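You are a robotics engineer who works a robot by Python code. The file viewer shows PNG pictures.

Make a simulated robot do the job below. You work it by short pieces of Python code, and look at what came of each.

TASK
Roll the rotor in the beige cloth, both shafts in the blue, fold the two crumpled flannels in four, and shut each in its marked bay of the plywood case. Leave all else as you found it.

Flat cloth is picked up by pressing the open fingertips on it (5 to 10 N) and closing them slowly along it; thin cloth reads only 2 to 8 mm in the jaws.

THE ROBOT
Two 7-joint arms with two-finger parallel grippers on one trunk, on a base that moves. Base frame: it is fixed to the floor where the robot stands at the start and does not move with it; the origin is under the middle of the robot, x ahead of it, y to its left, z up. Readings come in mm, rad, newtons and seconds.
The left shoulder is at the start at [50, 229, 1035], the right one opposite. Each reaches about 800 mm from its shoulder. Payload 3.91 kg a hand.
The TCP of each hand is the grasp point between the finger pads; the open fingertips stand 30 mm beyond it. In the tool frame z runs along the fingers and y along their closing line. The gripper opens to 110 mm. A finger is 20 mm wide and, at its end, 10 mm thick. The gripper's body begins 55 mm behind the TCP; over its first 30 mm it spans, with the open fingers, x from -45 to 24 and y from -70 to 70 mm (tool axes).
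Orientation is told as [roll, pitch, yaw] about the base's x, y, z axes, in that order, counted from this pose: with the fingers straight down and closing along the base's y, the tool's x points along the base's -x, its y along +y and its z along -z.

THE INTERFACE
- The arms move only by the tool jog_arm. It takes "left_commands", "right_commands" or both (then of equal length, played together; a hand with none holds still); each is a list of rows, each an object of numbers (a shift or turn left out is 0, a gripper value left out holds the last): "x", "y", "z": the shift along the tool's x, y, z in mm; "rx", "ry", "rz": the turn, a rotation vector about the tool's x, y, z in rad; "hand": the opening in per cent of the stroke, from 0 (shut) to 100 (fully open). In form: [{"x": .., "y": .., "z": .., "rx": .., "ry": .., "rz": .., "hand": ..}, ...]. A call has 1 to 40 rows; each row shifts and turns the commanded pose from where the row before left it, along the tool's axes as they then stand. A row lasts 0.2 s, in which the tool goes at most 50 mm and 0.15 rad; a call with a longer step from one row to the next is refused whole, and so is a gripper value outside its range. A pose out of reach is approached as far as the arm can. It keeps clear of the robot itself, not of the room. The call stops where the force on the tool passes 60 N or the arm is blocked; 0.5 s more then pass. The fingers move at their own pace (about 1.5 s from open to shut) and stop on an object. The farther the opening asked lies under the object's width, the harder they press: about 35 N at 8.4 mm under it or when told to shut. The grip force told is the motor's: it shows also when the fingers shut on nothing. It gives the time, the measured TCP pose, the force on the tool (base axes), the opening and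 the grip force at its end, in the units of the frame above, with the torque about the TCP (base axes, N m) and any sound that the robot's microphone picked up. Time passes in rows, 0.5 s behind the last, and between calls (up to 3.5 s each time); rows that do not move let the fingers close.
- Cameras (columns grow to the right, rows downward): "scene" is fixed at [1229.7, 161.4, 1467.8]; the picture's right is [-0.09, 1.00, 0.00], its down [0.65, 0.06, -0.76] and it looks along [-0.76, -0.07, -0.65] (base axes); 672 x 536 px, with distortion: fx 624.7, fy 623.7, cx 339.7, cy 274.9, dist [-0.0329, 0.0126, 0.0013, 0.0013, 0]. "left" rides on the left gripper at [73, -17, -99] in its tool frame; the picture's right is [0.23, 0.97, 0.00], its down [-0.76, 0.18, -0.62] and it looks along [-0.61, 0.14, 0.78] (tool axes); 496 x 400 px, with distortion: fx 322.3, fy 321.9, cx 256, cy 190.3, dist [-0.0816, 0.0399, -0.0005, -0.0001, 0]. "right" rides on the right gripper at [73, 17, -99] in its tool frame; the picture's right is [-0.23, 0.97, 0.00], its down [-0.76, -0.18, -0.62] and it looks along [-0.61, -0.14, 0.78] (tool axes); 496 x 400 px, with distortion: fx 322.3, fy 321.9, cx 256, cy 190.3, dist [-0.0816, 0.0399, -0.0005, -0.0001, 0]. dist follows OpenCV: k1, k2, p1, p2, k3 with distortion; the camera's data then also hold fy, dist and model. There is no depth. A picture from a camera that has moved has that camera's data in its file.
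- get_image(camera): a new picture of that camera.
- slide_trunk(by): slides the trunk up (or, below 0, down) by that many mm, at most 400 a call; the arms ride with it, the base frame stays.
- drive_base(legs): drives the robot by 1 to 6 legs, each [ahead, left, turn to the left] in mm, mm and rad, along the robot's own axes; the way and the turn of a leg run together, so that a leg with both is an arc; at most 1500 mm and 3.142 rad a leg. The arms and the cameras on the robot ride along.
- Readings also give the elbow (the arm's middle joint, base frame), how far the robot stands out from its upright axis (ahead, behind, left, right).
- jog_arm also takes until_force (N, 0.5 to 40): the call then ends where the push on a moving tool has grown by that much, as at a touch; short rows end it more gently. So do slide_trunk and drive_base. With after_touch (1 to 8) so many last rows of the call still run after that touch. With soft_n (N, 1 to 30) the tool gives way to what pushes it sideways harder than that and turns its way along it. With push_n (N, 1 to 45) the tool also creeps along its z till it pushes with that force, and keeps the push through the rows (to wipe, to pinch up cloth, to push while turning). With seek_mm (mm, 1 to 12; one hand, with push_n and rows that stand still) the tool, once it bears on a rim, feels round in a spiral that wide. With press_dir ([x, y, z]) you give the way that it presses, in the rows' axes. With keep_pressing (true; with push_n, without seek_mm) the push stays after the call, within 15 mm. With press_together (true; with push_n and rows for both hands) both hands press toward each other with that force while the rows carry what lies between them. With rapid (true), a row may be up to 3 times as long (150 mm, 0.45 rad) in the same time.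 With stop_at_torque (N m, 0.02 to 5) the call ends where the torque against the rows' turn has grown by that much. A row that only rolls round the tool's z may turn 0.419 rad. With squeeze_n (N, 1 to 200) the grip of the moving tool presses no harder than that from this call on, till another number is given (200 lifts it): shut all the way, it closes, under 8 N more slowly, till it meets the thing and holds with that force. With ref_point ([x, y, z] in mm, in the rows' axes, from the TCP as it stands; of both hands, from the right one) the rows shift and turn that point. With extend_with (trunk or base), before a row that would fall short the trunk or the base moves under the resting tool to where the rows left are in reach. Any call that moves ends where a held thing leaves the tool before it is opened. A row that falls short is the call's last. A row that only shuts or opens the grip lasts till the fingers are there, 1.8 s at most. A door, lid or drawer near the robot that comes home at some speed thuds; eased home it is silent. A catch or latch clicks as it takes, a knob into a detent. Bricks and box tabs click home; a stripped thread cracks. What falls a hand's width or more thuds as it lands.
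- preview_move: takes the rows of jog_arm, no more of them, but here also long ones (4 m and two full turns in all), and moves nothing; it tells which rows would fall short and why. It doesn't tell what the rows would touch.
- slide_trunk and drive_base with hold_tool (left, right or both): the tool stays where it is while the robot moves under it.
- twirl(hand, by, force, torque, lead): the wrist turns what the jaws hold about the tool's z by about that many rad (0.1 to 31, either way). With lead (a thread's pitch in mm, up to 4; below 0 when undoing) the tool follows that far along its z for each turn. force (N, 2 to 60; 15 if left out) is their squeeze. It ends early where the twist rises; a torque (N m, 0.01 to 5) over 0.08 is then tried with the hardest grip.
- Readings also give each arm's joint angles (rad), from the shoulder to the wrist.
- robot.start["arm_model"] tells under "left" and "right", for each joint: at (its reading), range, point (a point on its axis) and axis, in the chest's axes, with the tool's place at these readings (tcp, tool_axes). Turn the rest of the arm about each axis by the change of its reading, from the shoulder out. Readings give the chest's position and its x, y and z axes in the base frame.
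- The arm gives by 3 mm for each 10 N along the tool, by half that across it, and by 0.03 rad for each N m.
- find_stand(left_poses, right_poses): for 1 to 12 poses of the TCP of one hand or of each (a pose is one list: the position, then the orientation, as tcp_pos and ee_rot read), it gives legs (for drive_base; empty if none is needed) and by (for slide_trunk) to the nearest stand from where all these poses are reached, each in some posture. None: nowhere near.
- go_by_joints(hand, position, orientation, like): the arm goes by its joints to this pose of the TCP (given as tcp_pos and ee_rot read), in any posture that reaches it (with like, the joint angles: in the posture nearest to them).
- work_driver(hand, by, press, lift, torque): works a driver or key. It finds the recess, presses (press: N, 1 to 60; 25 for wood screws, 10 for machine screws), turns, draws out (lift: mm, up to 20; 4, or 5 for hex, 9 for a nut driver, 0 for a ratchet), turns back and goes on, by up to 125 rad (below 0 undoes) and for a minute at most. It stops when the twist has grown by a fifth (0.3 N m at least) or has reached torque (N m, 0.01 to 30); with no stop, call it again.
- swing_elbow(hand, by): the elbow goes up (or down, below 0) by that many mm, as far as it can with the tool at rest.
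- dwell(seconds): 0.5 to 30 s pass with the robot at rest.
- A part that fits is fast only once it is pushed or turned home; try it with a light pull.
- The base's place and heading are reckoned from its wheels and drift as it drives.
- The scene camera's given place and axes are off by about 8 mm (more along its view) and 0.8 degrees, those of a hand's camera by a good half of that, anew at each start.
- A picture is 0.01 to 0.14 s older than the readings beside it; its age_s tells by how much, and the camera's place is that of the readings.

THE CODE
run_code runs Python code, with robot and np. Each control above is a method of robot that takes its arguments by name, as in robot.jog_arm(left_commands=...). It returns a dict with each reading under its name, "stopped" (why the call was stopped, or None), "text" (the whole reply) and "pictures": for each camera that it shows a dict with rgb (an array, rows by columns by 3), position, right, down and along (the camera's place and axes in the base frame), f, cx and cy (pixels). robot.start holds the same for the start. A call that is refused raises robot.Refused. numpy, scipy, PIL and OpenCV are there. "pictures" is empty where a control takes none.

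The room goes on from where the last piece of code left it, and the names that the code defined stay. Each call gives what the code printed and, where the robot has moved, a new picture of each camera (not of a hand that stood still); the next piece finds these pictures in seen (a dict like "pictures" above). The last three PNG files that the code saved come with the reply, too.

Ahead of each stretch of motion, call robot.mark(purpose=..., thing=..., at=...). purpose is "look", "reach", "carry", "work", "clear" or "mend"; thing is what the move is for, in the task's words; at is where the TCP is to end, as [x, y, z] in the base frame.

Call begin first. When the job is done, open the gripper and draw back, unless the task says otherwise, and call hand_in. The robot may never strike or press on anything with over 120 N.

Request:
begin()

```text
The code runs in /workdir/runs/start0.
time_s: 0.0
left_tcp_pos: [521.6, 243.8, 1035.7]
left_ee_rot: [-0.004, -0.005, -0.002]
left_ft_force: [0.0, 0.0, 0.0]
left_moment: [0.0, 0.0, 0.0]
left_finger_gap: 110.2
left_gripper_force: 0.0
left_joint angles: [2.175, 0.641, -1.941, 1.309, -1.117, 1.7, -2.532]
left_elbow: [268.0, 399.0, 1176.0]
right_tcp_pos: [338.1, -97.3, 1101.7]
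right_ee_rot: [0.005, 0.002, 0.002]
right_ft_force: [0.0, 0.0, 0.0]
right_moment: [0.0, 0.0, 0.0]
right_finger_gap: 110.2
right_gripper_force: 0.1
right_joint angles: [2.403, 0.555, -1.698, 1.813, -0.808, 1.709, -1.874]
right_elbow: [236.0, -376.0, 1234.8]
trunk travel left (down, up): [-255.0, 248.0]
robot x, y, heading: [-1.0, 0.8, -0.001]
stands out: [570.0, 300.0, 470.0, 430.0]
chest position: [-0.0, 0.0, 1034.7]
chest axes: [[1.0, 0.0, 0.0], [0.0, 1.0, 0.0], [0.0, 0.0, 1.0]]
at 0 s; pictures: scene, right, left
```

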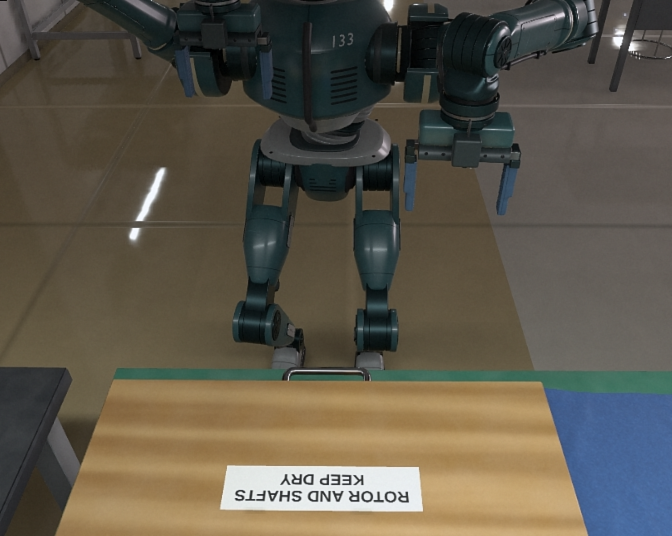

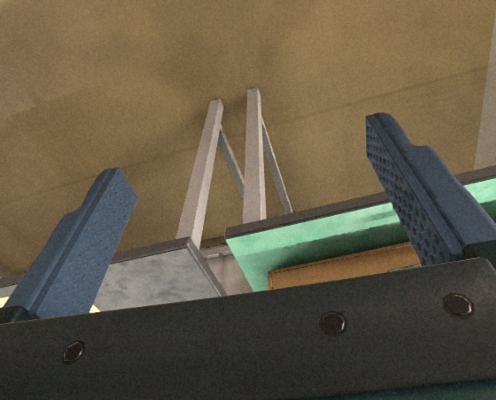

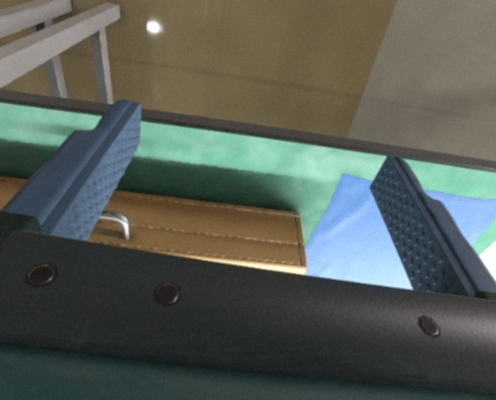

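```python
import json
for k,v in robot.start.items():
    if k=='pictures':
        for c,p in v.items():
            print(c,{kk:(vv if kk!='rgb' else vv.shape) for kk,vv in p.items()})
    else:
        print(k,v)
print([m for m in dir(robot) if not m.startswith('_')])
import os; print(os.getcwd(), os.listdir('.'))
```

```text
stopped None
text time_s: 0.0
left_tcp_pos: [521.6, 243.8, 1035.7]
left_ee_rot: [-0.004, -0.005, -0.002]
left_ft_force: [0.0, 0.0, 0.0]
left_moment: [0.0, 0.0, 0.0]
left_finger_gap: 110.2
left_gripper_force: 0.0
left_joint angles: [2.175, 0.641, -1.941, 1.309, -1.117, 1.7, -2.532]
left_elbow: [268.0, 399.0, 1176.0]
right_tcp_pos: [338.1, -97.3, 1101.7]
right_ee_rot: [0.005, 0.002, 0.002]
right_ft_force: [0.0, 0.0, 0.0]
right_moment: [0.0, 0.0, 0.0]
right_finger_gap: 110.2
right_gripper_force: 0.1
right_joint angles: [2.403, 0.555, -1.698, 1.813, -0.808, 1.709, -1.874]
right_elbow: [236.0, -376.0, 1234.8]
trunk travel left (down, up): [-255.0, 248.0]
robot x, y, heading: [-1.0, 0.8, -0.001]
stands out: [570.0, 300.0, 470.0, 430.0]
chest position: [-0.0, 0.0, 1034.7]
chest axes: [[1.0, 0.0, 0.0], [0.0, 1.0, 0.0], [0.0, 0.0, 1.0]]
time_s 0.0
left_tcp_pos [521.6, 243.8, 1035.7]
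left_ee_rot [-0.004, -0.005, -0.002]
left_ft_force [0.0, 0.0, 0.0]
left_moment [0.0, 0.0, 0.0]
left_finger_gap 110.2
left_gripper_force 0.0
left_joint angles [2.175, 0.641, -1.941, 1.309, -1.117, 1.7, -2.532]
left_elbow [268.0, 399.0, 1176.0]
right_tcp_pos [338.1, -97.3, 1101.7]
right_ee_rot [0.005, 0.002, 0.002]
right_ft_force [0.0, 0.0, 0.0]
right_moment [0.0, 0.0, 0.0]
right_finger_gap 110.2
right_gripper_force 0.1
right_joint angles [2.403, 0.555, -1.698, 1.813, -0.808, 1.709, -1.874]
right_elbow [236.0, -376.0, 1234.8]
trunk travel left (down, up) [-255.0, 248.0]
robot x, y, heading [-1.0, 0.8, -0.001]
stands out [570.0, 300.0, 470.0, 430.0]
chest position [-0.0, 0.0, 1034.7]
chest axes [[1.0, 0.0, 0.0], [0.0, 1.0, 0.0], [0.0, 0.0, 1.0]]
scene {'position': array([1229.7,  161.4, 1467.8]), 'right': array([-0.0939,  0.9956,  0.    ]), 'down': array([ 0.6457,  0.0609, -0.7612]), 'along': array([-0.7578, -0.0714, -0.6485]), 'f': 624.7, 'cx': 339.7, 'cy': 274.9, 'fy': 623.7, 'dist': array([-0.0329,  0.0126,  0.0013,  0.0013,  0.    ]), 'model': 'radial', 'age_s': 0.066, 'rgb': (536, 672, 3)}
right {'position': array([ 264.2,  -80.7, 1200. ]), 'right': array([0.2256, 0.9743, 0.0022]), 'down': array([ 0.7631, -0.1781,  0.6213]), 'along': array([ 0.6057, -0.1384, -0.7836]), 'f': 322.3, 'cx': 256.0, 'cy': 190.3, 'fy': 321.9, 'dist': array([-0.0816,  0.0399, -0.0005, -0.0001,  0.    ]), 'model': 'radial', 'age_s': 0.047, 'rgb': (400, 496, 3)}
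left {'position': array([ 447. ,  226.5, 1135.4]), 'right': array([-0.2259,  0.9741, -0.0061]), 'down': array([0.7588, 0.1799, 0.626 ]), 'along': array([ 0.6109,  0.1367, -0.7798]), 'f': 322.3, 'cx': 256.0, 'cy': 190.3, 'fy': 321.9, 'dist': array([-0.0816,  0.0399, -0.0005, -0.0001,  0.    ]), 'model': 'radial', 'age_s': 0.046, 'rgb': (400, 496, 3)}
arm_model {'left': {'at': [2.1752, 0.64019, -1.9415, 1.30952, -1.11631, 1.70013, -2.53317], 'range': [[-1.15192, 2.96706], [-0.40143, 2.56563], [-2.56563, 2.56563], [0.03491, 2.51327], [-2.86234, 2.86234], [-2.00713, 2.00713], [-3.00197, 3.00197]], 'point': [[50.0, 164.6, 0.0], [50.0, 229.0, 0.0], [111.4, 284.6, 42.4], [267.8, 399.2, 141.6], [355.1, 360.1, 163.4], [520.7, 244.3, 191.0], [521.0, 244.1, 136.0]], 'axis': [[0.0, -1.0, 0.0], [-0.5683, 0.0, 0.8228], [-0.6599, -0.5974, -0.4557], [0.3516, 0.2906, -0.8899], [-0.8119, 0.5678, -0.1354], [0.573, 0.8195, 0.0006], [-0.0056, 0.0032, 1.0]], 'slides': [False, False, False, False, False, False, False], 'tcp': [521.8, 243.7, 1.0], 'tool_axes': [[-1.0, 0.0017, -0.0056], [0.0017, 1.0, -0.0032], [0.0056, -0.0032, -1.0]]}, 'right': {'at': [2.40279, 0.55519, -1.69803, 1.81357, -0.80809, 1.70815, -1.87466], 'range': [[-1.15192, 2.96706], [-0.40143, 2.56563], [-2.56563, 2.56563], [0.03491, 2.51327], [-2.86234, 2.86234], [-2.00713, 2.00713], [-3.00197, 3.00197]], 'point': [[50.0, -164.6, 0.0], [50.0, -229.0, 0.0], [103.2, -278.0, 58.4], [236.3, -375.6, 200.8], [277.9, -291.0, 228.0], [338.1, -98.3, 256.8], [338.1, -98.0, 201.8]], 'axis': [[0.0, -1.0, 0.0], [0.7393, 0.0, -0.6733], [0.5722, -0.5271, 0.6283], [-0.6883, 0.1079, 0.7174], [0.2953, 0.9449, 0.1412], [-0.9546, 0.2979, 0.0024], [-0.001, 0.0049, -1.0]], 'slides': [False, False, False, False, False, False, False], 'tcp': [337.9, -97.3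, 66.8], 'tool_axes': [[-1.0, -0.0014, 0.001], [-0.0014, 1.0, 0.0049], [-0.001, 0.0049, -1.0]]}}
['Refused', 'start']
/workdir/runs/start0 ['now.json', '.link', '.new', '.mark', '.shown', 'printed.txt', 'pics']
at 0 s; pictures: none, as the robot has not moved
```

```python
src = r'''
import numpy as np, cv2
from PIL import Image
from scipy.spatial.transform import Rotation as Rot
R0=np.array([[-1,0,0],[0,1,0],[0,0,-1.]])
def rpy2R(r): return Rot.from_euler('xyz',r).as_matrix()@R0
def R2rpy(R): return Rot.from_matrix(R@R0.T).as_euler('xyz')
def Kd(p):
    K=np.array([[p['f'],0,p['cx']],[0,p.get('fy',p['f']),p['cy']],[0,0,1.]]); return K,np.array(p['dist'],float)
def camR(p):
    M=np.array([p['right'],p['down'],p['along']],float).T
    U,S,Vt=np.linalg.svd(M); return U@Vt
def ray(p,uv):
    K,d=Kd(p); n=cv2.undistortPoints(np.array(uv,float).reshape(-1,1,2),K,d).reshape(-1,2)
    v=np.c_[n,np.ones(len(n))]@camR(p).T
    v/=np.linalg.norm(v,axis=1)[:,None]
    return v
def onz(p,uv,z):
    v=ray(p,uv); o=np.array(p['position'],float); t=(z-o[2])/v[:,2]
    r=o+v*t[:,None]
    return r[0] if np.ndim(uv)==1 else r
def onplane(p,uv,pt,n):
    v=ray(p,uv); o=np.array(p['position'],float); n=np.array(n,float); t=((np.array(pt,float)-o)@n)/(v@n)
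    r=o+v*t[:,None]
    return r[0] if np.ndim(uv)==1 else r
def proj(p,X):
    X=np.array(X,float); one=X.ndim==1; X=X.reshape(-1,3)
    c=(X-np.array(p['position'],float))@camR(p); K,d=Kd(p)
    uv,_=cv2.projectPoints(c.reshape(-1,1,3),np.zeros(3),np.zeros(3),K,d); uv=uv.reshape(-1,2)
    bad=(c[:,2]<=1)|(np.hypot(c[:,0],c[:,1])>1.5*c[:,2]); uv[bad]=-1e4
    return uv[0] if one else uv
def tri(*obs):
    A=np.zeros((3,3));b=np.zeros(3);L=[]
    for p,uv in obs:
        v=ray(p,uv)[0];o=np.array(p['position'],float);M=np.eye(3)-np.outer(v,v);A+=M;b+=M@o;L.append((M,o))
    X=np.linalg.solve(A,b)
    return X.round(1),[round(float(np.linalg.norm(M@(X-o))),1) for M,o in L]
def save(p,name,s=2,box=None,grid=0,rot=False):
    im=p['rgb'] if isinstance(p,dict) else p
    x0=y0=0
    if box: x0,y0,x1,y1=box; im=im[y0:y1,x0:x1]
    im=cv2.resize(np.ascontiguousarray(im),None,fx=s,fy=s,interpolation=cv2.INTER_CUBIC)
    if grid:
        H,W=im.shape[:2]
        for x in range((x0//grid+1)*grid,int(x0+W/s),grid):
            X=int((x-x0+.5)*s); cv2.line(im,(X,0),(X,8),(255,255,0),1); cv2.putText(im,str(x),(X-12,20),0,.38,(255,255,0),1)
            for y in range((y0//grid+1)*grid,int(y0+H/s),grid):
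                cv2.circle(im,(X,int((y-y0+.5)*s)),1,(255,255,0),-1)
        for y in range((y0//grid+1)*grid,int(y0+H/s),grid):
            Y=int((y-y0+.5)*s); cv2.line(im,(0,Y),(8,Y),(255,255,0),1); cv2.putText(im,str(y),(10,Y+4),0,.38,(255,255,0),1)
    if rot: im=im[::-1,::-1]
    Image.fromarray(np.ascontiguousarray(im)).save(name)
def ortho(p,z,xr,yr,s=1.5,grid=50,name=None):
    # top view: up = +x, left = +y
    H=int((xr[1]-xr[0])*s);W=int((yr[1]-yr[0])*s)
    xs=xr[1]-(np.arange(H)+.5)/s; ys=yr[1]-(np.arange(W)+.5)/s
    X,Y=np.meshgrid(xs,ys,indexing='ij')
    uv=proj(p,np.c_[X.ravel(),Y.ravel(),np.full(X.size,z)]).reshape(H,W,2).astype(np.float32)
    im=cv2.remap(np.ascontiguousarray(p['rgb']),uv[...,0],uv[...,1],cv2.INTER_CUBIC)
    if grid:
        for x in range(int(np.ceil(xr[0]/grid))*grid,int(xr[1]),grid):
            r=int((xr[1]-x)*s); cv2.putText(im,str(x),(2,r+4),0,.4,(255,255,0),1)
            for y in range(int(np.ceil(yr[0]/grid))*grid,int(yr[1]),grid):
                c=int((yr[1]-y)*s); cv2.drawMarker(im,(c,r),(255,0,0),0,5,1)
        for y in range(int(np.ceil(yr[0]/grid))*grid,int(yr[1]),grid):
            c=int((yr[1]-y)*s); cv2.putText(im,str(y),(c-14,12),0,.4,(255,255,0),1)
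    if name: Image.fromarray(im).save(name)
    return im
'''
open('h.py','w').write(src); exec(src)
np.set_printoptions(suppress=True,precision=3,linewidth=160)
P0=robot.start['pictures']
save(P0['scene'],'a.png',2,grid=50); save(P0['left'],'b.png',2,grid=50); save(P0['right'],'c.png',2,grid=50)
print(tri((P0['scene'],(541,381)),(P0['left'],(305,271))))
print(tri((P0['scene'],(117,368)),(P0['right'],(226,236))))
print(tri((P0['scene'],(67,368)),(P0['right'],(189,238))))
print(tri((P0['scene'],(368,370)),(P0['left'],(125,217))))
```

```text
(array([735.9, 351.1, 901.1]), [0.0, 0.0])
(array([ 669.2, -221.8,  789.2]), [8.9, 8.9])
(array([ 668.8, -297.3,  780.1]), [6.4, 6.4])
(array([717.8, 143.5, 879.7]), [4.9, 4.9])
at 0 s; pictures: a.png, b.png, c.png
```

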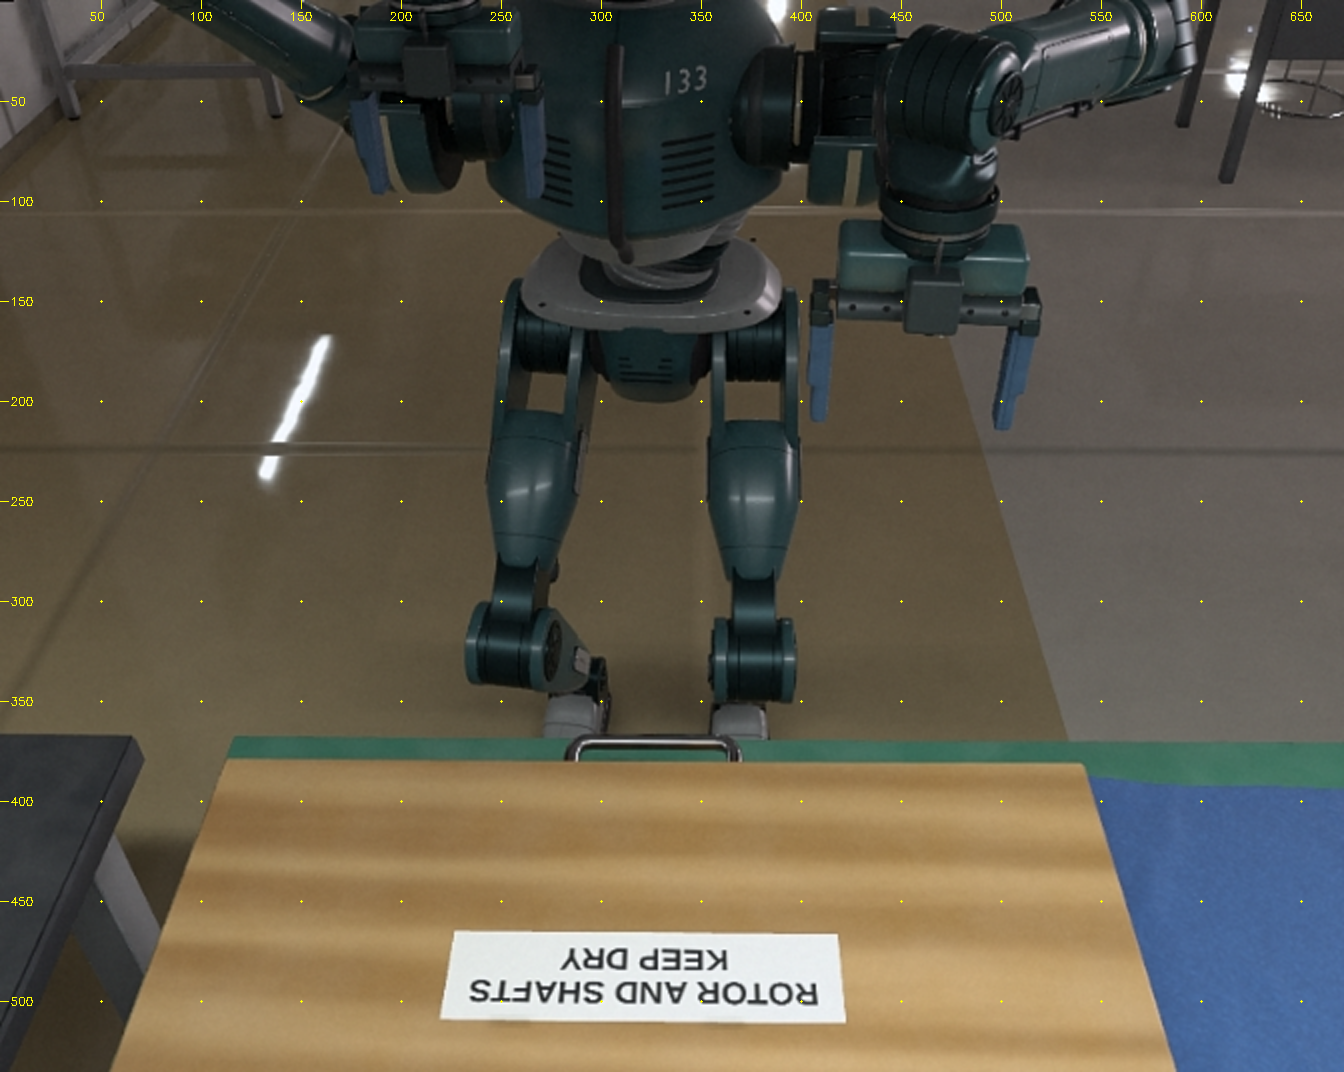

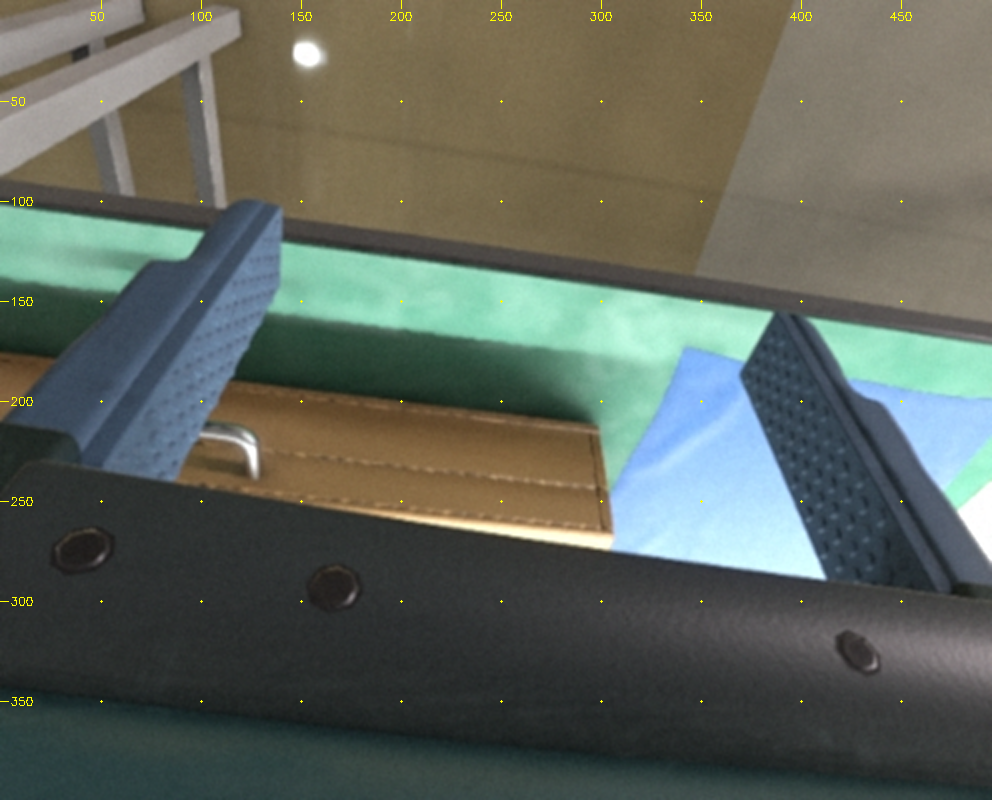

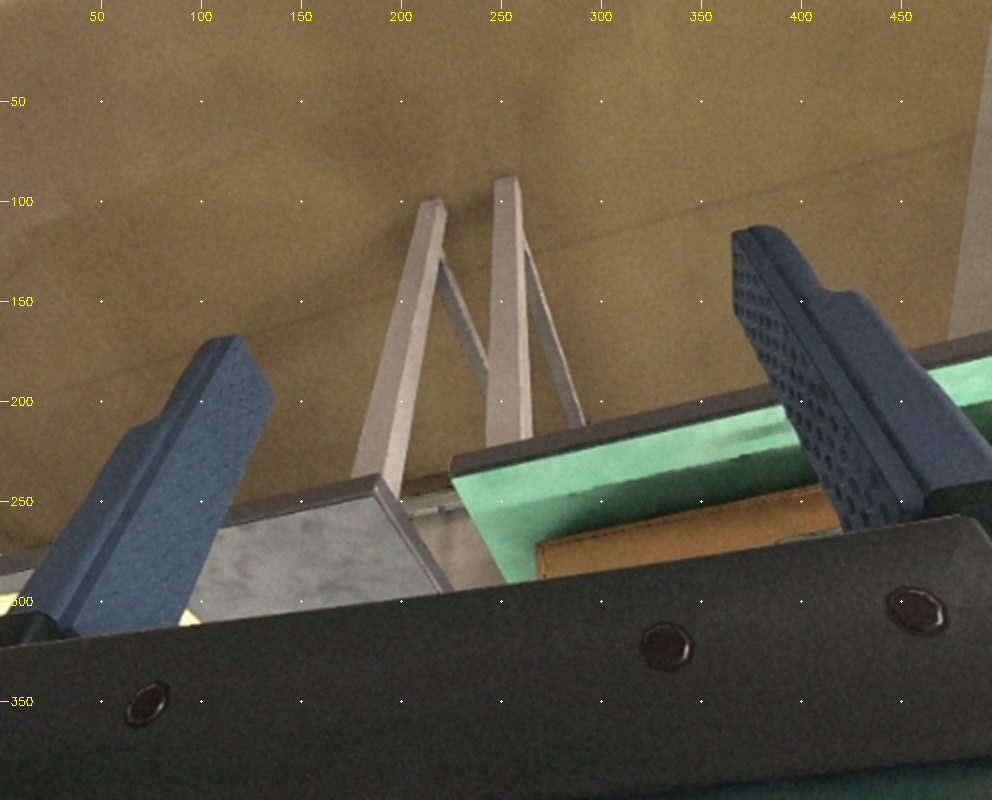

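```python
src2 = r'''
S={'r':robot.start}
def upd(r):
    S['r']=r; return r
def pose(h):
    r=S['r']; return np.array(r[h+'_tcp_pos'],float), rpy2R(r[h+'_ee_rot'])
def Rz(a): return Rot.from_euler('z',a).as_matrix()
def Ry(a): return Rot.from_euler('y',a).as_matrix()
def Rx(a): return Rot.from_euler('x',a).as_matrix()
def asR(o):
    o=np.array(o,float); return o if o.shape==(3,3) else rpy2R(o)
def dense(start,wps,step=40,rstep=0.13):
    # wps: (pos,ori,hand[,nrows]); gives list of (pos,R,hand)
    p,R=start; out=[]
    for w in wps:
        q=p if w[0] is None else np.array(w[0],float); Q=R if w[1] is None else asR(w[1]); g=w[2] if len(w)>2 else None
        rv=Rot.from_matrix(R.T@Q).as_rotvec()
        n=max(1,int(np.ceil(max(np.linalg.norm(q-p)/step,np.linalg.norm(rv)/rstep)-1e-6)))
        if len(w)>3 and w[3]: n=max(n,w[3])
        for i in range(1,n+1):
            out.append((p+(q-p)*i/n,R@Rot.from_rotvec(rv*i/n).as_matrix(),g))
        p,R=q,Q
    return out
def torows(start,path):
    p,R=start; rows=[]
    for q,Q,g in path:
        d=R.T@(q-p); rv=Rot.from_matrix(R.T@Q).as_rotvec()
        row=dict(x=d[0],y=d[1],z=d[2],rx=rv[0],ry=rv[1],rz=rv[2]); row={k:round(float(v),5) for k,v in row.items()}
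        if g is not None: row['hand']=float(g)
        rows.append(row); p,R=q,Q
    return rows
def stretch(start,path,n):
    if len(path)==n: return path
    P=[(start[0],start[1],None)]+list(path); out=[]
    for i in range(1,n+1):
        t=i*len(path)/n; k=min(int(np.floor(t-1e-9)),len(path)-1); f=t-k
        a,b=P[k],P[k+1]; rv=Rot.from_matrix(a[1].T@b[1]).as_rotvec()
        out.append((a[0]+(b[0]-a[0])*f,a[1]@Rot.from_rotvec(rv*f).as_matrix(),b[2]))
    return out
def build(left=None,right=None,step=40,rstep=0.13):
    D={h:dense(pose(h),w,step,rstep) for h,w in (('left',left),('right',right)) if w}
    n=max(len(v) for v in D.values())
    return {h+'_commands':torows(pose(h),stretch(pose(h),v,n)) for h,v in D.items()}
def brief(r,hs=('left','right')):
    print('t',r.get('time_s'),'stopped:',r.get('stopped'),'base',r.get('robot x, y, heading'),'chest',r.get('chest position'))
    for h in hs:
        print(' ',h,r[h+'_tcp_pos'],r[h+'_ee_rot'],'F',r[h+'_ft_force'],'M',r[h+'_moment'],'gap',r[h+'_finger_gap'],r[h+'_gripper_force'],'elb',r[h+'_elbow'],'q',r[h+'_joint angles'])
    std=('time_s','left_','right_','trunk travel','robot x','stands out','chest ')
    for l in r['text'].split('\n'):
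        if l.strip() and (not l.startswith(std) or 'mean' in l): print('  >>',l)
def go(left=None,right=None,step=40,rstep=0.13,quiet=False,**kw):
    c=build(left,right,step,rstep); n=len(next(iter(c.values())))
    for i in range(0,n,40):
        r=upd(robot.jog_arm(**{k:v[i:i+40] for k,v in c.items()},**kw))
        if r['stopped']: break
    if not quiet: brief(r,[k.split('_')[0] for k in c])
    return r
def pv(left=None,right=None,step=40,rstep=0.13):
    c=build(left,right,step,rstep); n=len(next(iter(c.values())))
    if n>40: c=build(left,right,1e4,3.0)
    r=robot.preview_move(**c); print('rows',n,'|',r['text']); return r
def pic(c): return robot.get_image(camera=c)['pictures'][c]
PICS={}
'''
open('h2.py','w').write(src2); exec(src2)
L=[([470,420,1290],[0,-0.25,0.4],None)]; Rr=[([440,-280,1290],[0,-0.25,-0.3],None)]
pv(L,Rr)
```

```text
rows 8 | every row is in reach
at 0 s; pictures: scene
```

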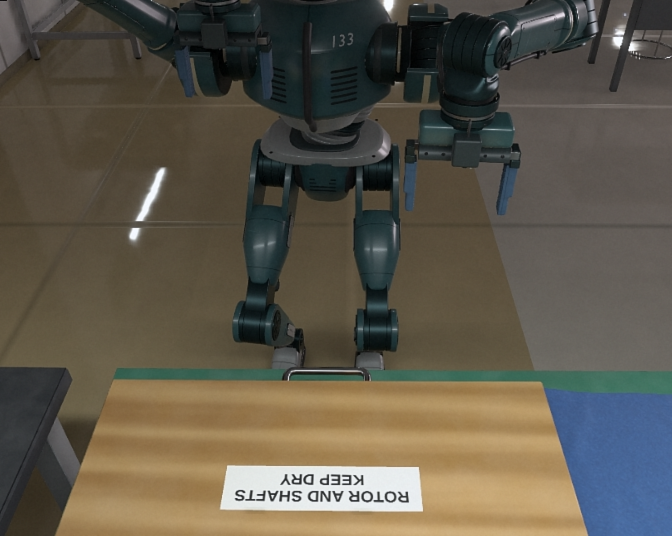

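```python
robot.mark(purpose='look',thing='cloths, rotor, shafts, flannels and plywood case',at=[490,420,1290])
r=go([([490,420,1290],[0,-0.35,0.35],None)],[([460,-280,1290],[0,-0.35,-0.25],None)])
PICS['L1']=pic('left');PICS['R1']=pic('right')
save(PICS['L1'],'a.png',2.5,grid=50,rot=False);save(PICS['R1'],'b.png',2.5,grid=50)
```

```text
t 2.2 stopped: None base [-1.0, 0.8, -0.001] chest [0.1, 0.1, 1034.9]
  left [490.3, 420.0, 1290.2] [-0.002, -0.351, 0.351] F [-0.1, -0.2, 0.2] M [0.02, 0.0, -0.01] gap 110.2 0.0 elb [218.9, 368.0, 1256.1] q [2.515, 0.522, -1.93, 0.511, -1.407, 2.002, -2.908]
  right [459.2, -280.1, 1289.3] [-0.005, -0.351, -0.248] F [0.4, -0.1, 0.0] M [0.01, 0.05, 0.01] gap 110.2 0.0 elb [200.1, -370.9, 1266.9] q [2.585, 0.538, -1.82, 0.995, -1.227, 2.011, -2.473]
  >> left joints allow a turn about the tool's z of: [0.0, -5.934]
  >> right joints allow a turn about the tool's z of: [5.585, -0.524]
at 2 s; pictures: scene, right, left, a.png, b.png
```

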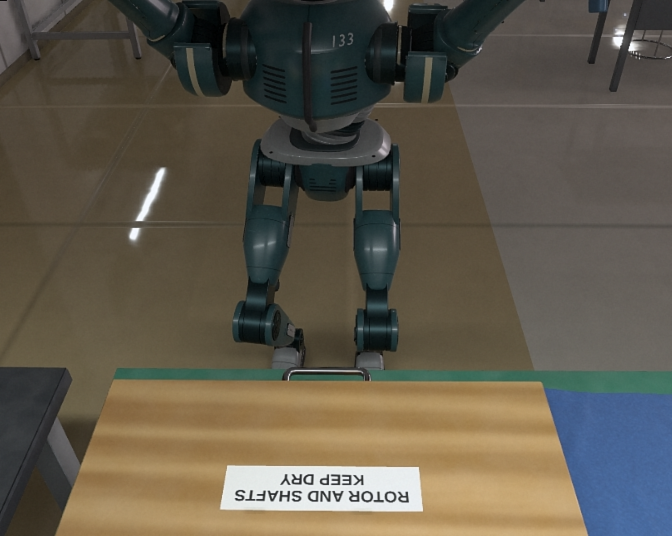

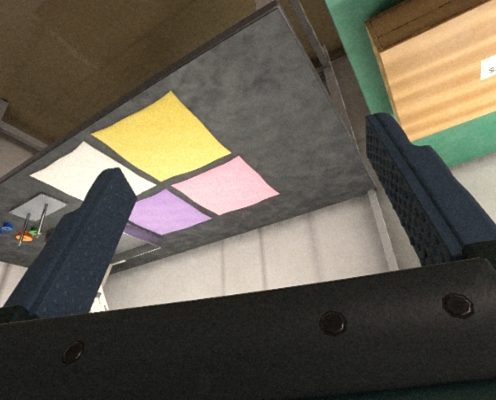

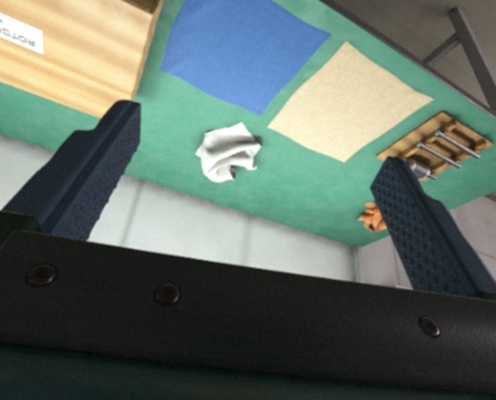

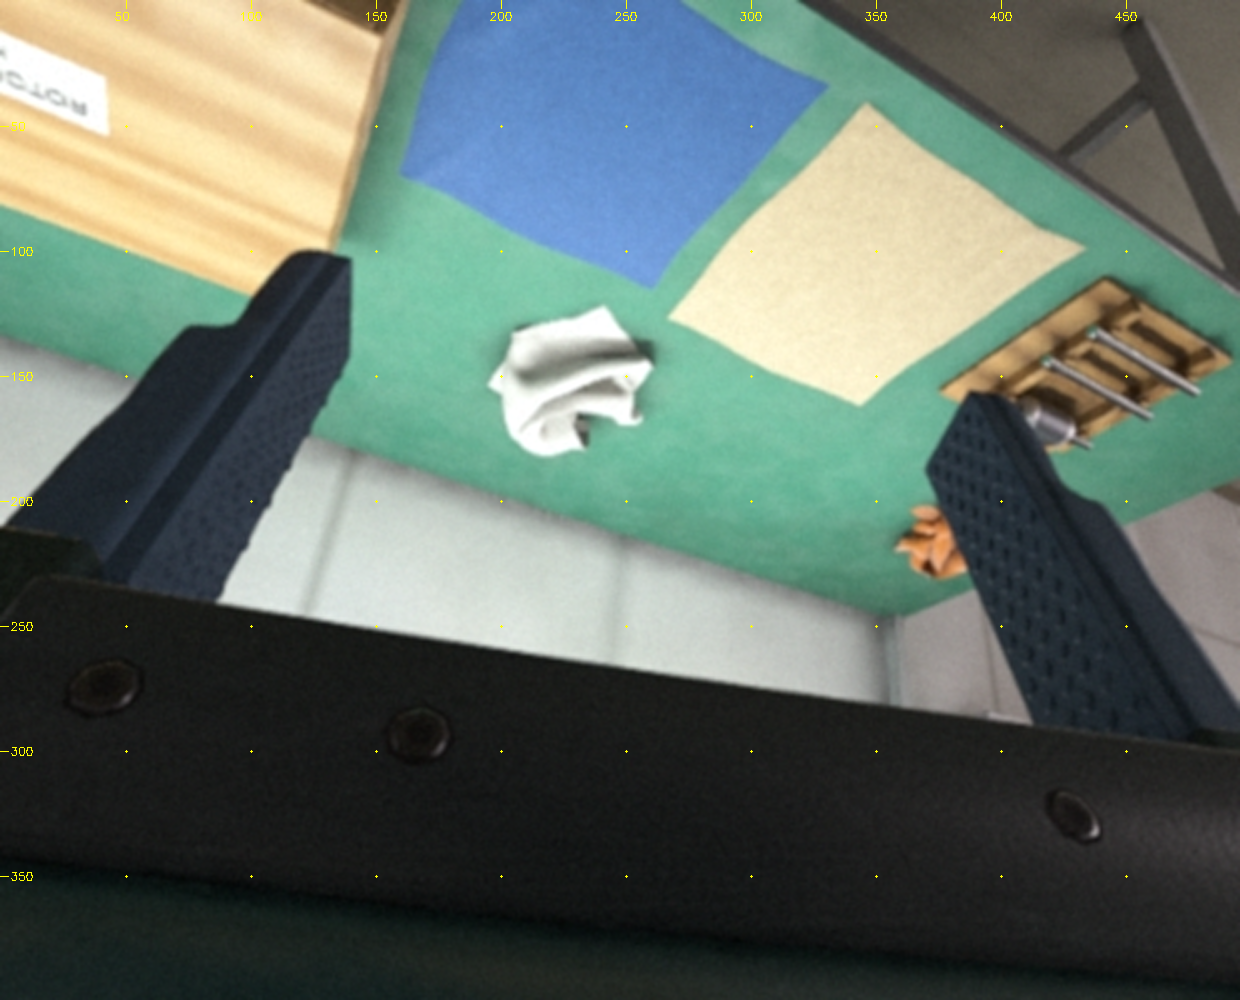

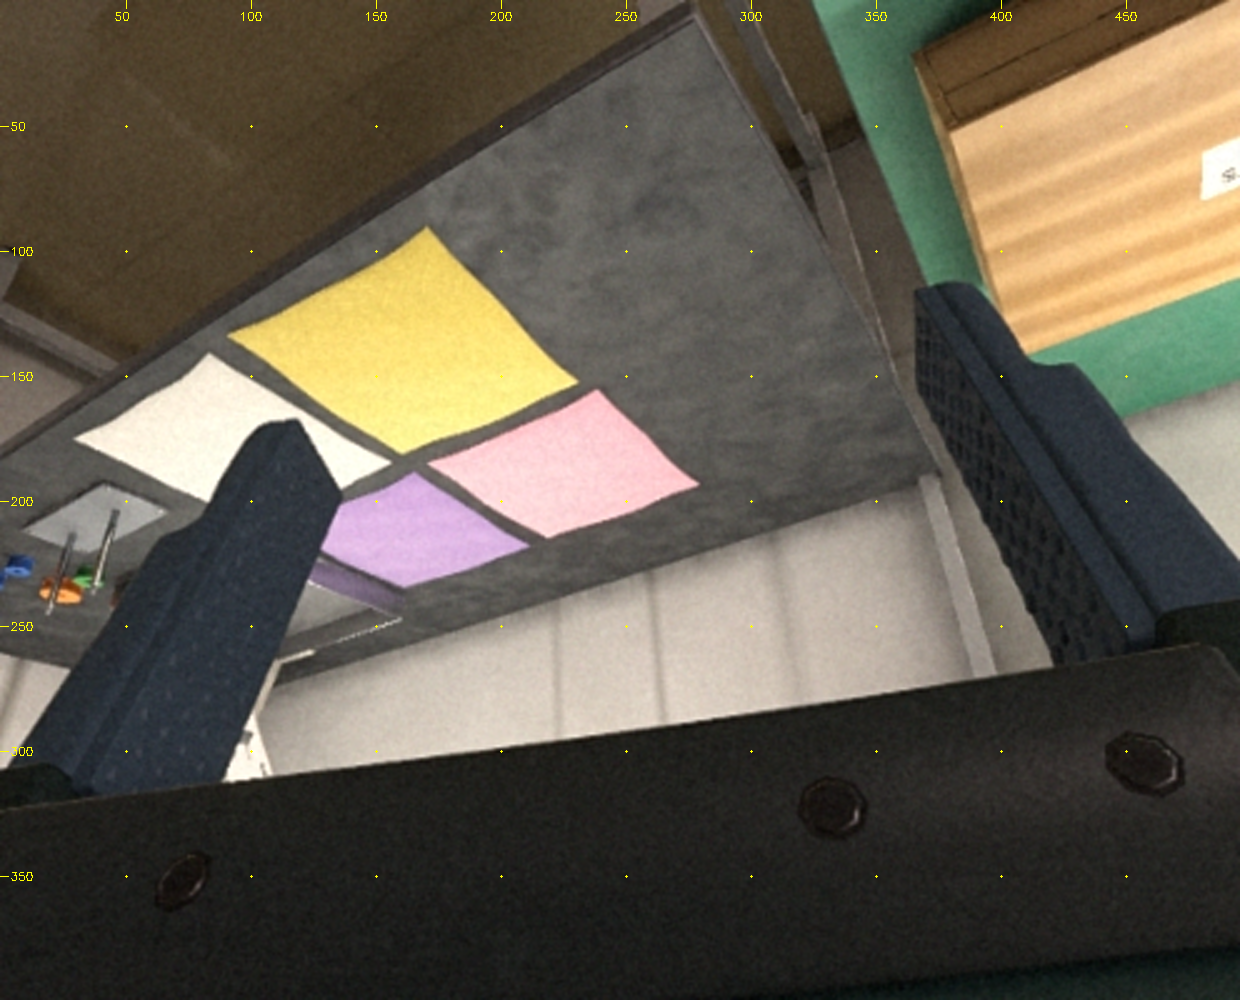

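```python
L1=PICS['L1'];R1=PICS['R1']
for z in (780,790,800,810,820):
    print(z,'scene edge',onz(P0['scene'],(600,371),z).round(),onz(P0['scene'],(117,368),z).round(),'L0',onz(P0['left'],(250,132),z).round(),'R0',onz(P0['right'],(226,238),z).round(),'L1',onz(L1,(400,56),z).round(),onz(L1,(490,118),z).round())
print(tri((P0['scene'],(541,381)),(P0['left'],(305,271)),(L1,(152,15))))
print(tri((P0['scene'],(113,379)),(R1,(380,52))))
print(tri((P0['scene'],(67,368)),(P0['right'],(187,243)),(R1,(277,7))))
print(tri((P0['right'],(268,271)),(R1,(365,22))))
print(tri((P0['scene'],(423,511)),(L1,(43,53))))
ortho(L1,800,(550,1450),(0,1700),s=0.8,grid=100,name='a.png');
ortho(R1,800,(550,1450),(-1700,200),s=0.7,grid=100,name='b.png');
```

```text
780 scene edge [604. 480. 780.] [ 664. -217.  780.] L0 [637. 261. 780.] R0 [ 688. -236.  780.] L1 [598. 780. 780.] [ 577. 1086.  780.]
790 scene edge [613. 475. 790.] [ 672. -211.  790.] L0 [632. 260. 790.] R0 [ 678. -232.  790.] L1 [595. 773. 790.] [ 574. 1074.  790.]
800 scene edge [622. 470. 800.] [ 680. -206.  800.] L0 [626. 259. 800.] R0 [ 668. -229.  800.] L1 [591. 766. 800.] [ 571. 1061.  800.]
810 scene edge [631. 466. 810.] [ 689. -200.  810.] L0 [621. 258. 810.] R0 [ 658. -225.  810.] L1 [588. 759. 810.] [ 568. 1049.  810.]
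820 scene edge [640. 461. 820.] [ 697. -195.  820.] L0 [616. 257. 820.] R0 [ 648. -221.  820.] L1 [584. 752. 820.] [ 565. 1036.  820.]
(array([731. , 348.7, 898.9]), [4.1, 5.1, 7.6])
(array([ 770. , -161.9,  886.5]), [5.2, 5.2])
(array([ 672.2, -300.5,  785.5]), [12.1, 8.8, 3.9])
(array([ 754.8, -170.5,  818.2]), [0.5, 0.5])
(array([907.1, 206.1, 895.8]), [7.3, 7.3])
at 2 s; pictures: a.png, b.png
```

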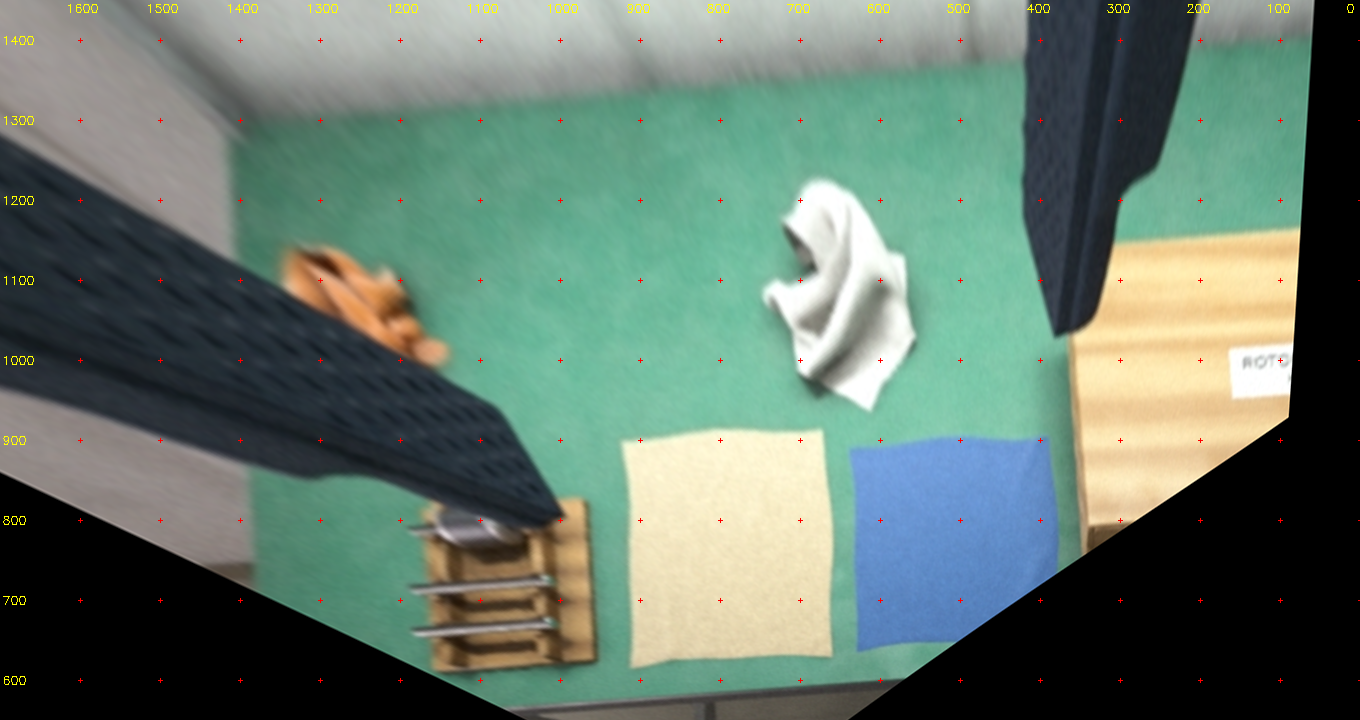

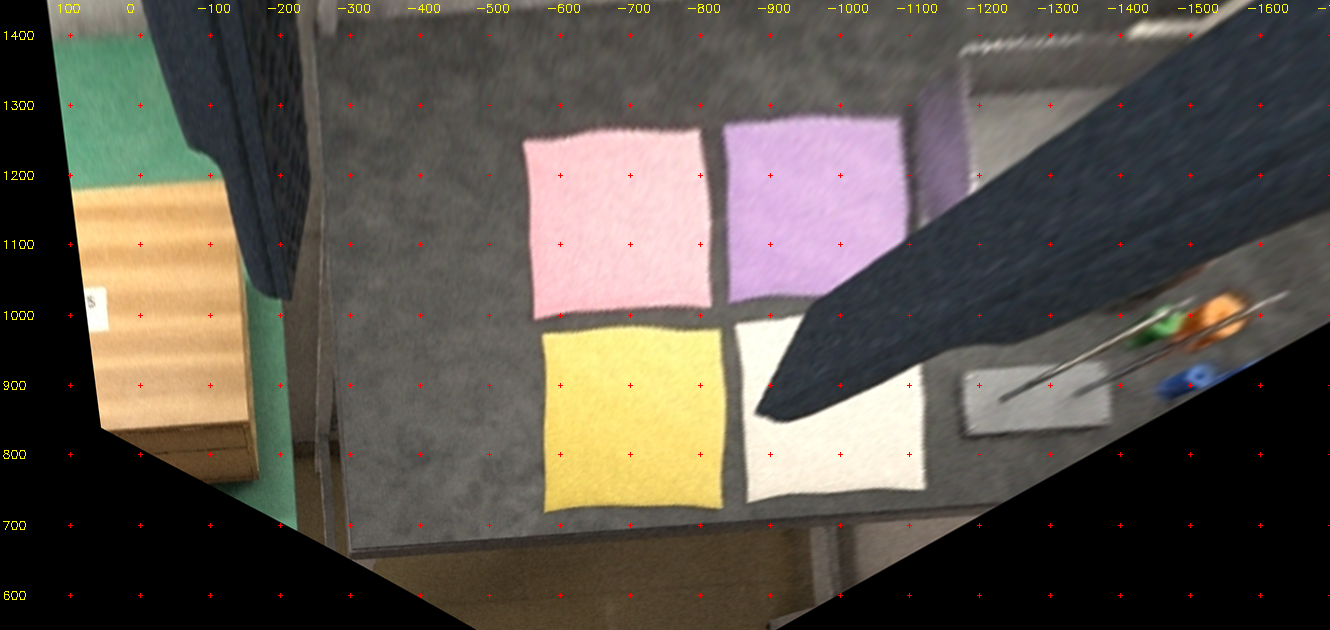

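```python
A=0.078
def toT(p): return Rz(-A)@np.array(p,float) if np.ndim(p)==1 else np.array(p,float)@Rz(-A).T
def toB(p): return Rz(A)@np.array(p,float)
sc=pic('scene')
for nm,p,uv,z in [('FLtop',L1,(152,15),897),('FLtop',P0['left'],(305,268),897),('FLtop',sc,(541,381),897),('FRtop',sc,(113,379),897),('FRtop',R1,(380,52),897),('BRtop',R1,(410,141),897),('back',L1,(0,82),897),('back',L1,(100,118),897),('back',R1,(495,111),897),('FRbot',R1,(365,22),812),('FLbot',P0['left'],(299,213),812),('FRseam',R1,(373,38),860),('FLseam',P0['left'],(302,243),860),('edge',P0['left'],(250,132),812),('edge',L1,(400,56),812),('edge',P0['right'],(226,238),812),('edge',sc,(600,371),812),('hdl',sc,(285,372),880),('hdl',sc,(369,372),880),('hdl',P0['left'],(125,215),880)]:
    print(nm,toT(onz(p,uv,z)).round())
for z in (300,400,500): print('knee',onz(sc,(257,335),z).round(),onz(sc,(377,345),z).round())
for z in (750,800,850): print('pelvis',onz(sc,(325,163),z).round(),onz(sc,(260,150),z).round(),onz(sc,(391,150),z).round())
print('feet',onz(sc,(288,360),60).round(),onz(sc,(370,360),60).round())
# finger tips as predicted
for h,p in (('left',L1),('right',R1)):
    t,R=pose(h)
    print(h,[proj(p,t+R@np.array(v)).round(1) for v in ([10,55,30],[-10,55,30],[10,-55,30],[-10,-55,30])])
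save(sc,'a.png',8,box=(270,355,390,400),grid=10); save(P0['left'],'b.png',6,box=(60,170,200,280),grid=10)
```

```text
FLtop [750. 286. 897.]
FLtop [761. 293. 897.]
FLtop [758. 294. 897.]
FRtop [ 763. -211.  897.]
FRtop [ 748. -227.  897.]
BRtop [1032. -221.  897.]
back [1040.   45.  897.]
back [1038.  237.  897.]
back [1038.  -42.  897.]
FRbot [ 743. -229.  812.]
FLbot [751. 292. 812.]
FRseam [ 745. -228.  860.]
FLseam [758. 293. 860.]
edge [638. 209. 812.]
edge [644. 709. 812.]
edge [ 636. -275.  812.]
edge [667. 414. 812.]
hdl [734. -10. 880.]
hdl [732.  93. 880.]
hdl [723.  83. 880.]
knee [ 125. -158.  300.] [131. 153. 300.]
knee [ 219. -131.  400.] [225. 154. 400.]
knee [ 314. -103.  500.] [319. 155. 500.]
pelvis [  7.  13. 750.] [ -38. -144.  750.] [-66. 159. 750.]
pelvis [ 92.  23. 800.] [  50. -123.  800.] [ 24. 159. 800.]
pelvis [177.  34. 850.] [ 138. -102.  850.] [114. 159. 850.]
feet [  -9. -111.   60.] [-32. 134.  60.]
left [array([373.9, 148.8]), array([356.7, 181.6]), array([136.2,  98.2]), array([135.8, 138.3])]
right [array([378. , 100.1]), array([378.1, 140.4]), array([137.8, 150.1]), array([155.2, 183.1])]
at 2 s; pictures: a.png, b.png
```

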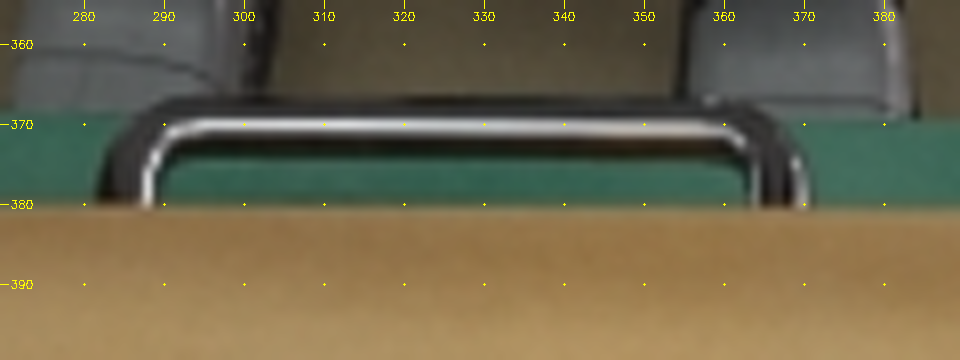

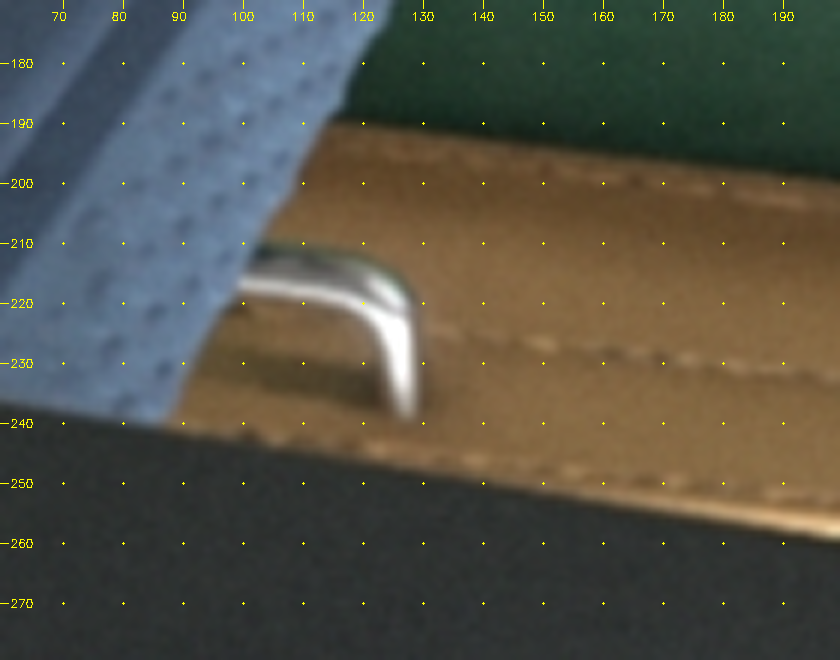

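```python
src3=r'''
from scipy.optimize import least_squares
AM=robot.start['arm_model']
def fk(h,q,full=False):
    m=AM[h]; R=np.eye(3); t=np.zeros(3); pts=[]
    for i in range(7):
        a=np.array(m['axis'][i]); a=a/np.linalg.norm(a); p=np.array(m['point'][i]); pts.append(R@p+t)
        Ri=Rot.from_rotvec(a*(q[i]-m['at'][i])).as_matrix()
        t=R@(p-Ri@p)+t; R=R@Ri
    T=np.array(m['tool_axes']).T
    o=(R@np.array(m['tcp'])+t, R@T)
    return o+(pts,) if full else o
def ik(h,p,R,q0,marg=0.05):
    rg=np.array(AM[h]['range']); lo,hi=rg[:,0]+marg,rg[:,1]-marg; q0=np.clip(q0,lo+1e-4,hi-1e-4)
    def f(q):
        a,B=fk(h,q); return np.r_[(a-p),300*Rot.from_matrix(B@R.T).as_rotvec(),1.0*(q-q0)]
    s=least_squares(f,q0,bounds=(lo,hi),max_nfev=60); return s.x,np.linalg.norm(s.fun[:6])
def chk(h,poses,base,zc=1035,q0=None,pr=True):
    # poses in base frame; base=(x,y,heading)
    q=np.array(S['r'][h+'_joint angles'] if q0 is None else q0); w=0
    for p,R in poses:
        pc=Rz(-base[2])@(np.array(p,float)-[base[0],base[1],zc]); q,e=ik(h,pc,Rz(-base[2])@R,q); w=max(w,e)
        if pr: print(np.round(p),round(e,1),q.round(2),'elb',(Rz(base[2])@fk(h,q,True)[2][3]+[base[0],base[1],zc]).round())
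    return w,q
def TR(pitch=0,yaw=0,spin=0,roll=0):
    # table-frame orientation: spin about own z first, then roll (about u), pitch (about v; <0 fingers point ahead), yaw
    return Rz(A+yaw)@Ry(pitch)@Rx(roll)@R0@Rz(spin)
def drive_to(u,v,head=None,**kw):
    head=A if head is None else head
    x,y,th=S['r']['robot x, y, heading']; t=toB([u,v,0]); d=Rz(-th)@(t-[x,y,0]); dth=head-th
    if abs(dth)>1e-4:
        s,c=np.sin(dth)/dth,(1-np.cos(dth))/dth; d[:2]=np.linalg.solve(np.array([[s,-c],[c,s]]),d[:2])
    r=upd(robot.drive_base(legs=[[float(d[0]),float(d[1]),float(dth)]],**kw)); brief(r); print('base T',toT(r['robot x, y, heading'][:2]+[0]).round(1),'stands',r['stands out']); return r
'''
open('h3.py','w').write(src3); exec(src3)
r=S['r']; print(fk('left',r['left_joint angles'])[0]+r['chest position'], r['left_tcp_pos'])
def lidposes(pit0=-1.0,pit1=-0.9):
    out=[]
    for th in np.radians([0,20,40,60,80,105]):
        d=np.array([-322,20]); c,s=np.cos(th),np.sin(th)
        u=1037+d[0]*c+d[1]*s; z=855-d[0]*s+d[1]*c
        R=TR(pit0+(pit1-pit0)*th/1.83,0,np.pi/2)
        out.append((toB([u,35,z])-15*R[:,2],R))
    return out
for bu,bv,zc in ((350,230,1035),(380,200,1035),(380,200,1100)):
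    b=toB([bu,bv,0]); print(bu,bv,zc); chk('right',lidposes(),(b[0],b[1],A),zc)
ps=[list(map(float,np.r_[p,R2rpy(R)])) for p,R in lidposes()]
print(robot.find_stand(right_poses=ps)['text'])
```

```text
[ 490.402  420.014 1290.412] [490.3, 420.0, 1290.2]
350 230 1035
[698.  90. 883.] 83.8 [ 1.35  0.91 -1.62  2.46 -2.77  1.6   0.02] elb [ 617. -184.  990.]
[724.  92. 992.] 49.0 [ 1.66  0.97 -1.24  2.46 -2.14  1.69 -0.19] elb [ 606. -198. 1058.]
[ 786.   97. 1086.] 0.0 [ 1.78  0.95 -1.14  2.3  -2.02  1.68 -0.34] elb [ 606. -194. 1084.]
[ 876.  104. 1153.] 0.0 [ 1.86  0.77 -1.16  1.84 -2.02  1.62 -0.61] elb [ 637. -152. 1111.]
[ 983.  112. 1185.] 0.0 [ 1.9   0.53 -1.21  1.29 -2.06  1.46 -0.88] elb [ 668.  -89. 1132.]
[1122.  123. 1170.] 18.9 [ 1.96  0.01 -1.23  0.13 -1.98  1.07 -1.44] elb [ 681.   71. 1158.]
380 200 1035
[698.  90. 883.] 96.0 [ 1.42  0.57 -1.76  2.46 -2.74  1.93  0.27] elb [ 710. -124.  992.]
[724.  92. 992.] 64.0 [ 1.73  0.75 -1.26  2.46 -2.07  1.87 -0.  ] elb [ 681. -175. 1079.]
[ 786.   97. 1086.] 0.0 [ 1.82  0.85 -1.13  2.37 -1.98  1.8  -0.2 ] elb [ 657. -199. 1098.]
[ 876.  104. 1153.] 0.0 [ 1.89  0.72 -1.15  1.93 -2.01  1.7  -0.49] elb [ 675. -168. 1119.]
[ 983.  112. 1185.] 0.0 [ 1.91  0.53 -1.21  1.42 -2.07  1.54 -0.77] elb [ 700. -115. 1135.]
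[1122.  123. 1170.] 0.1 [ 1.94  0.05 -1.21  0.34 -2.06  1.18 -1.28] elb [ 717.   29. 1155.]
380 200 1100
[698.  90. 883.] 65.5 [ 1.76  0.22 -2.52  2.46 -2.81  1.77  1.01] elb [ 737.  -29. 1141.]
[724.  92. 992.] 78.4 [ 2.37  0.5  -2.26  2.46 -2.18  1.27  0.54] elb [ 646. -113. 1292.]
[ 786.   97. 1086.] 5.4 [ 2.62  0.77 -2.21  2.46 -1.99  1.17  0.18] elb [ 572. -191. 1296.]
[ 876.  104. 1153.] 0.0 [ 2.58  0.71 -2.16  2.07 -1.81  1.07 -0.16] elb [ 586. -174. 1302.]
[ 983.  112. 1185.] 0.0 [ 2.4   0.55 -2.11  1.58 -1.68  0.98 -0.48] elb [ 634. -127. 1295.]
[1122.  123. 1170.] 0.0 [ 2.04  0.22 -1.98  0.73 -1.5   0.93 -1.  ] elb [ 711.  -24. 1232.]
legs: [[375.0, 75.0, 0.0], [0.0, 0.0, 0.262]]
by: 200.0
at 2 s; pictures: scene
```

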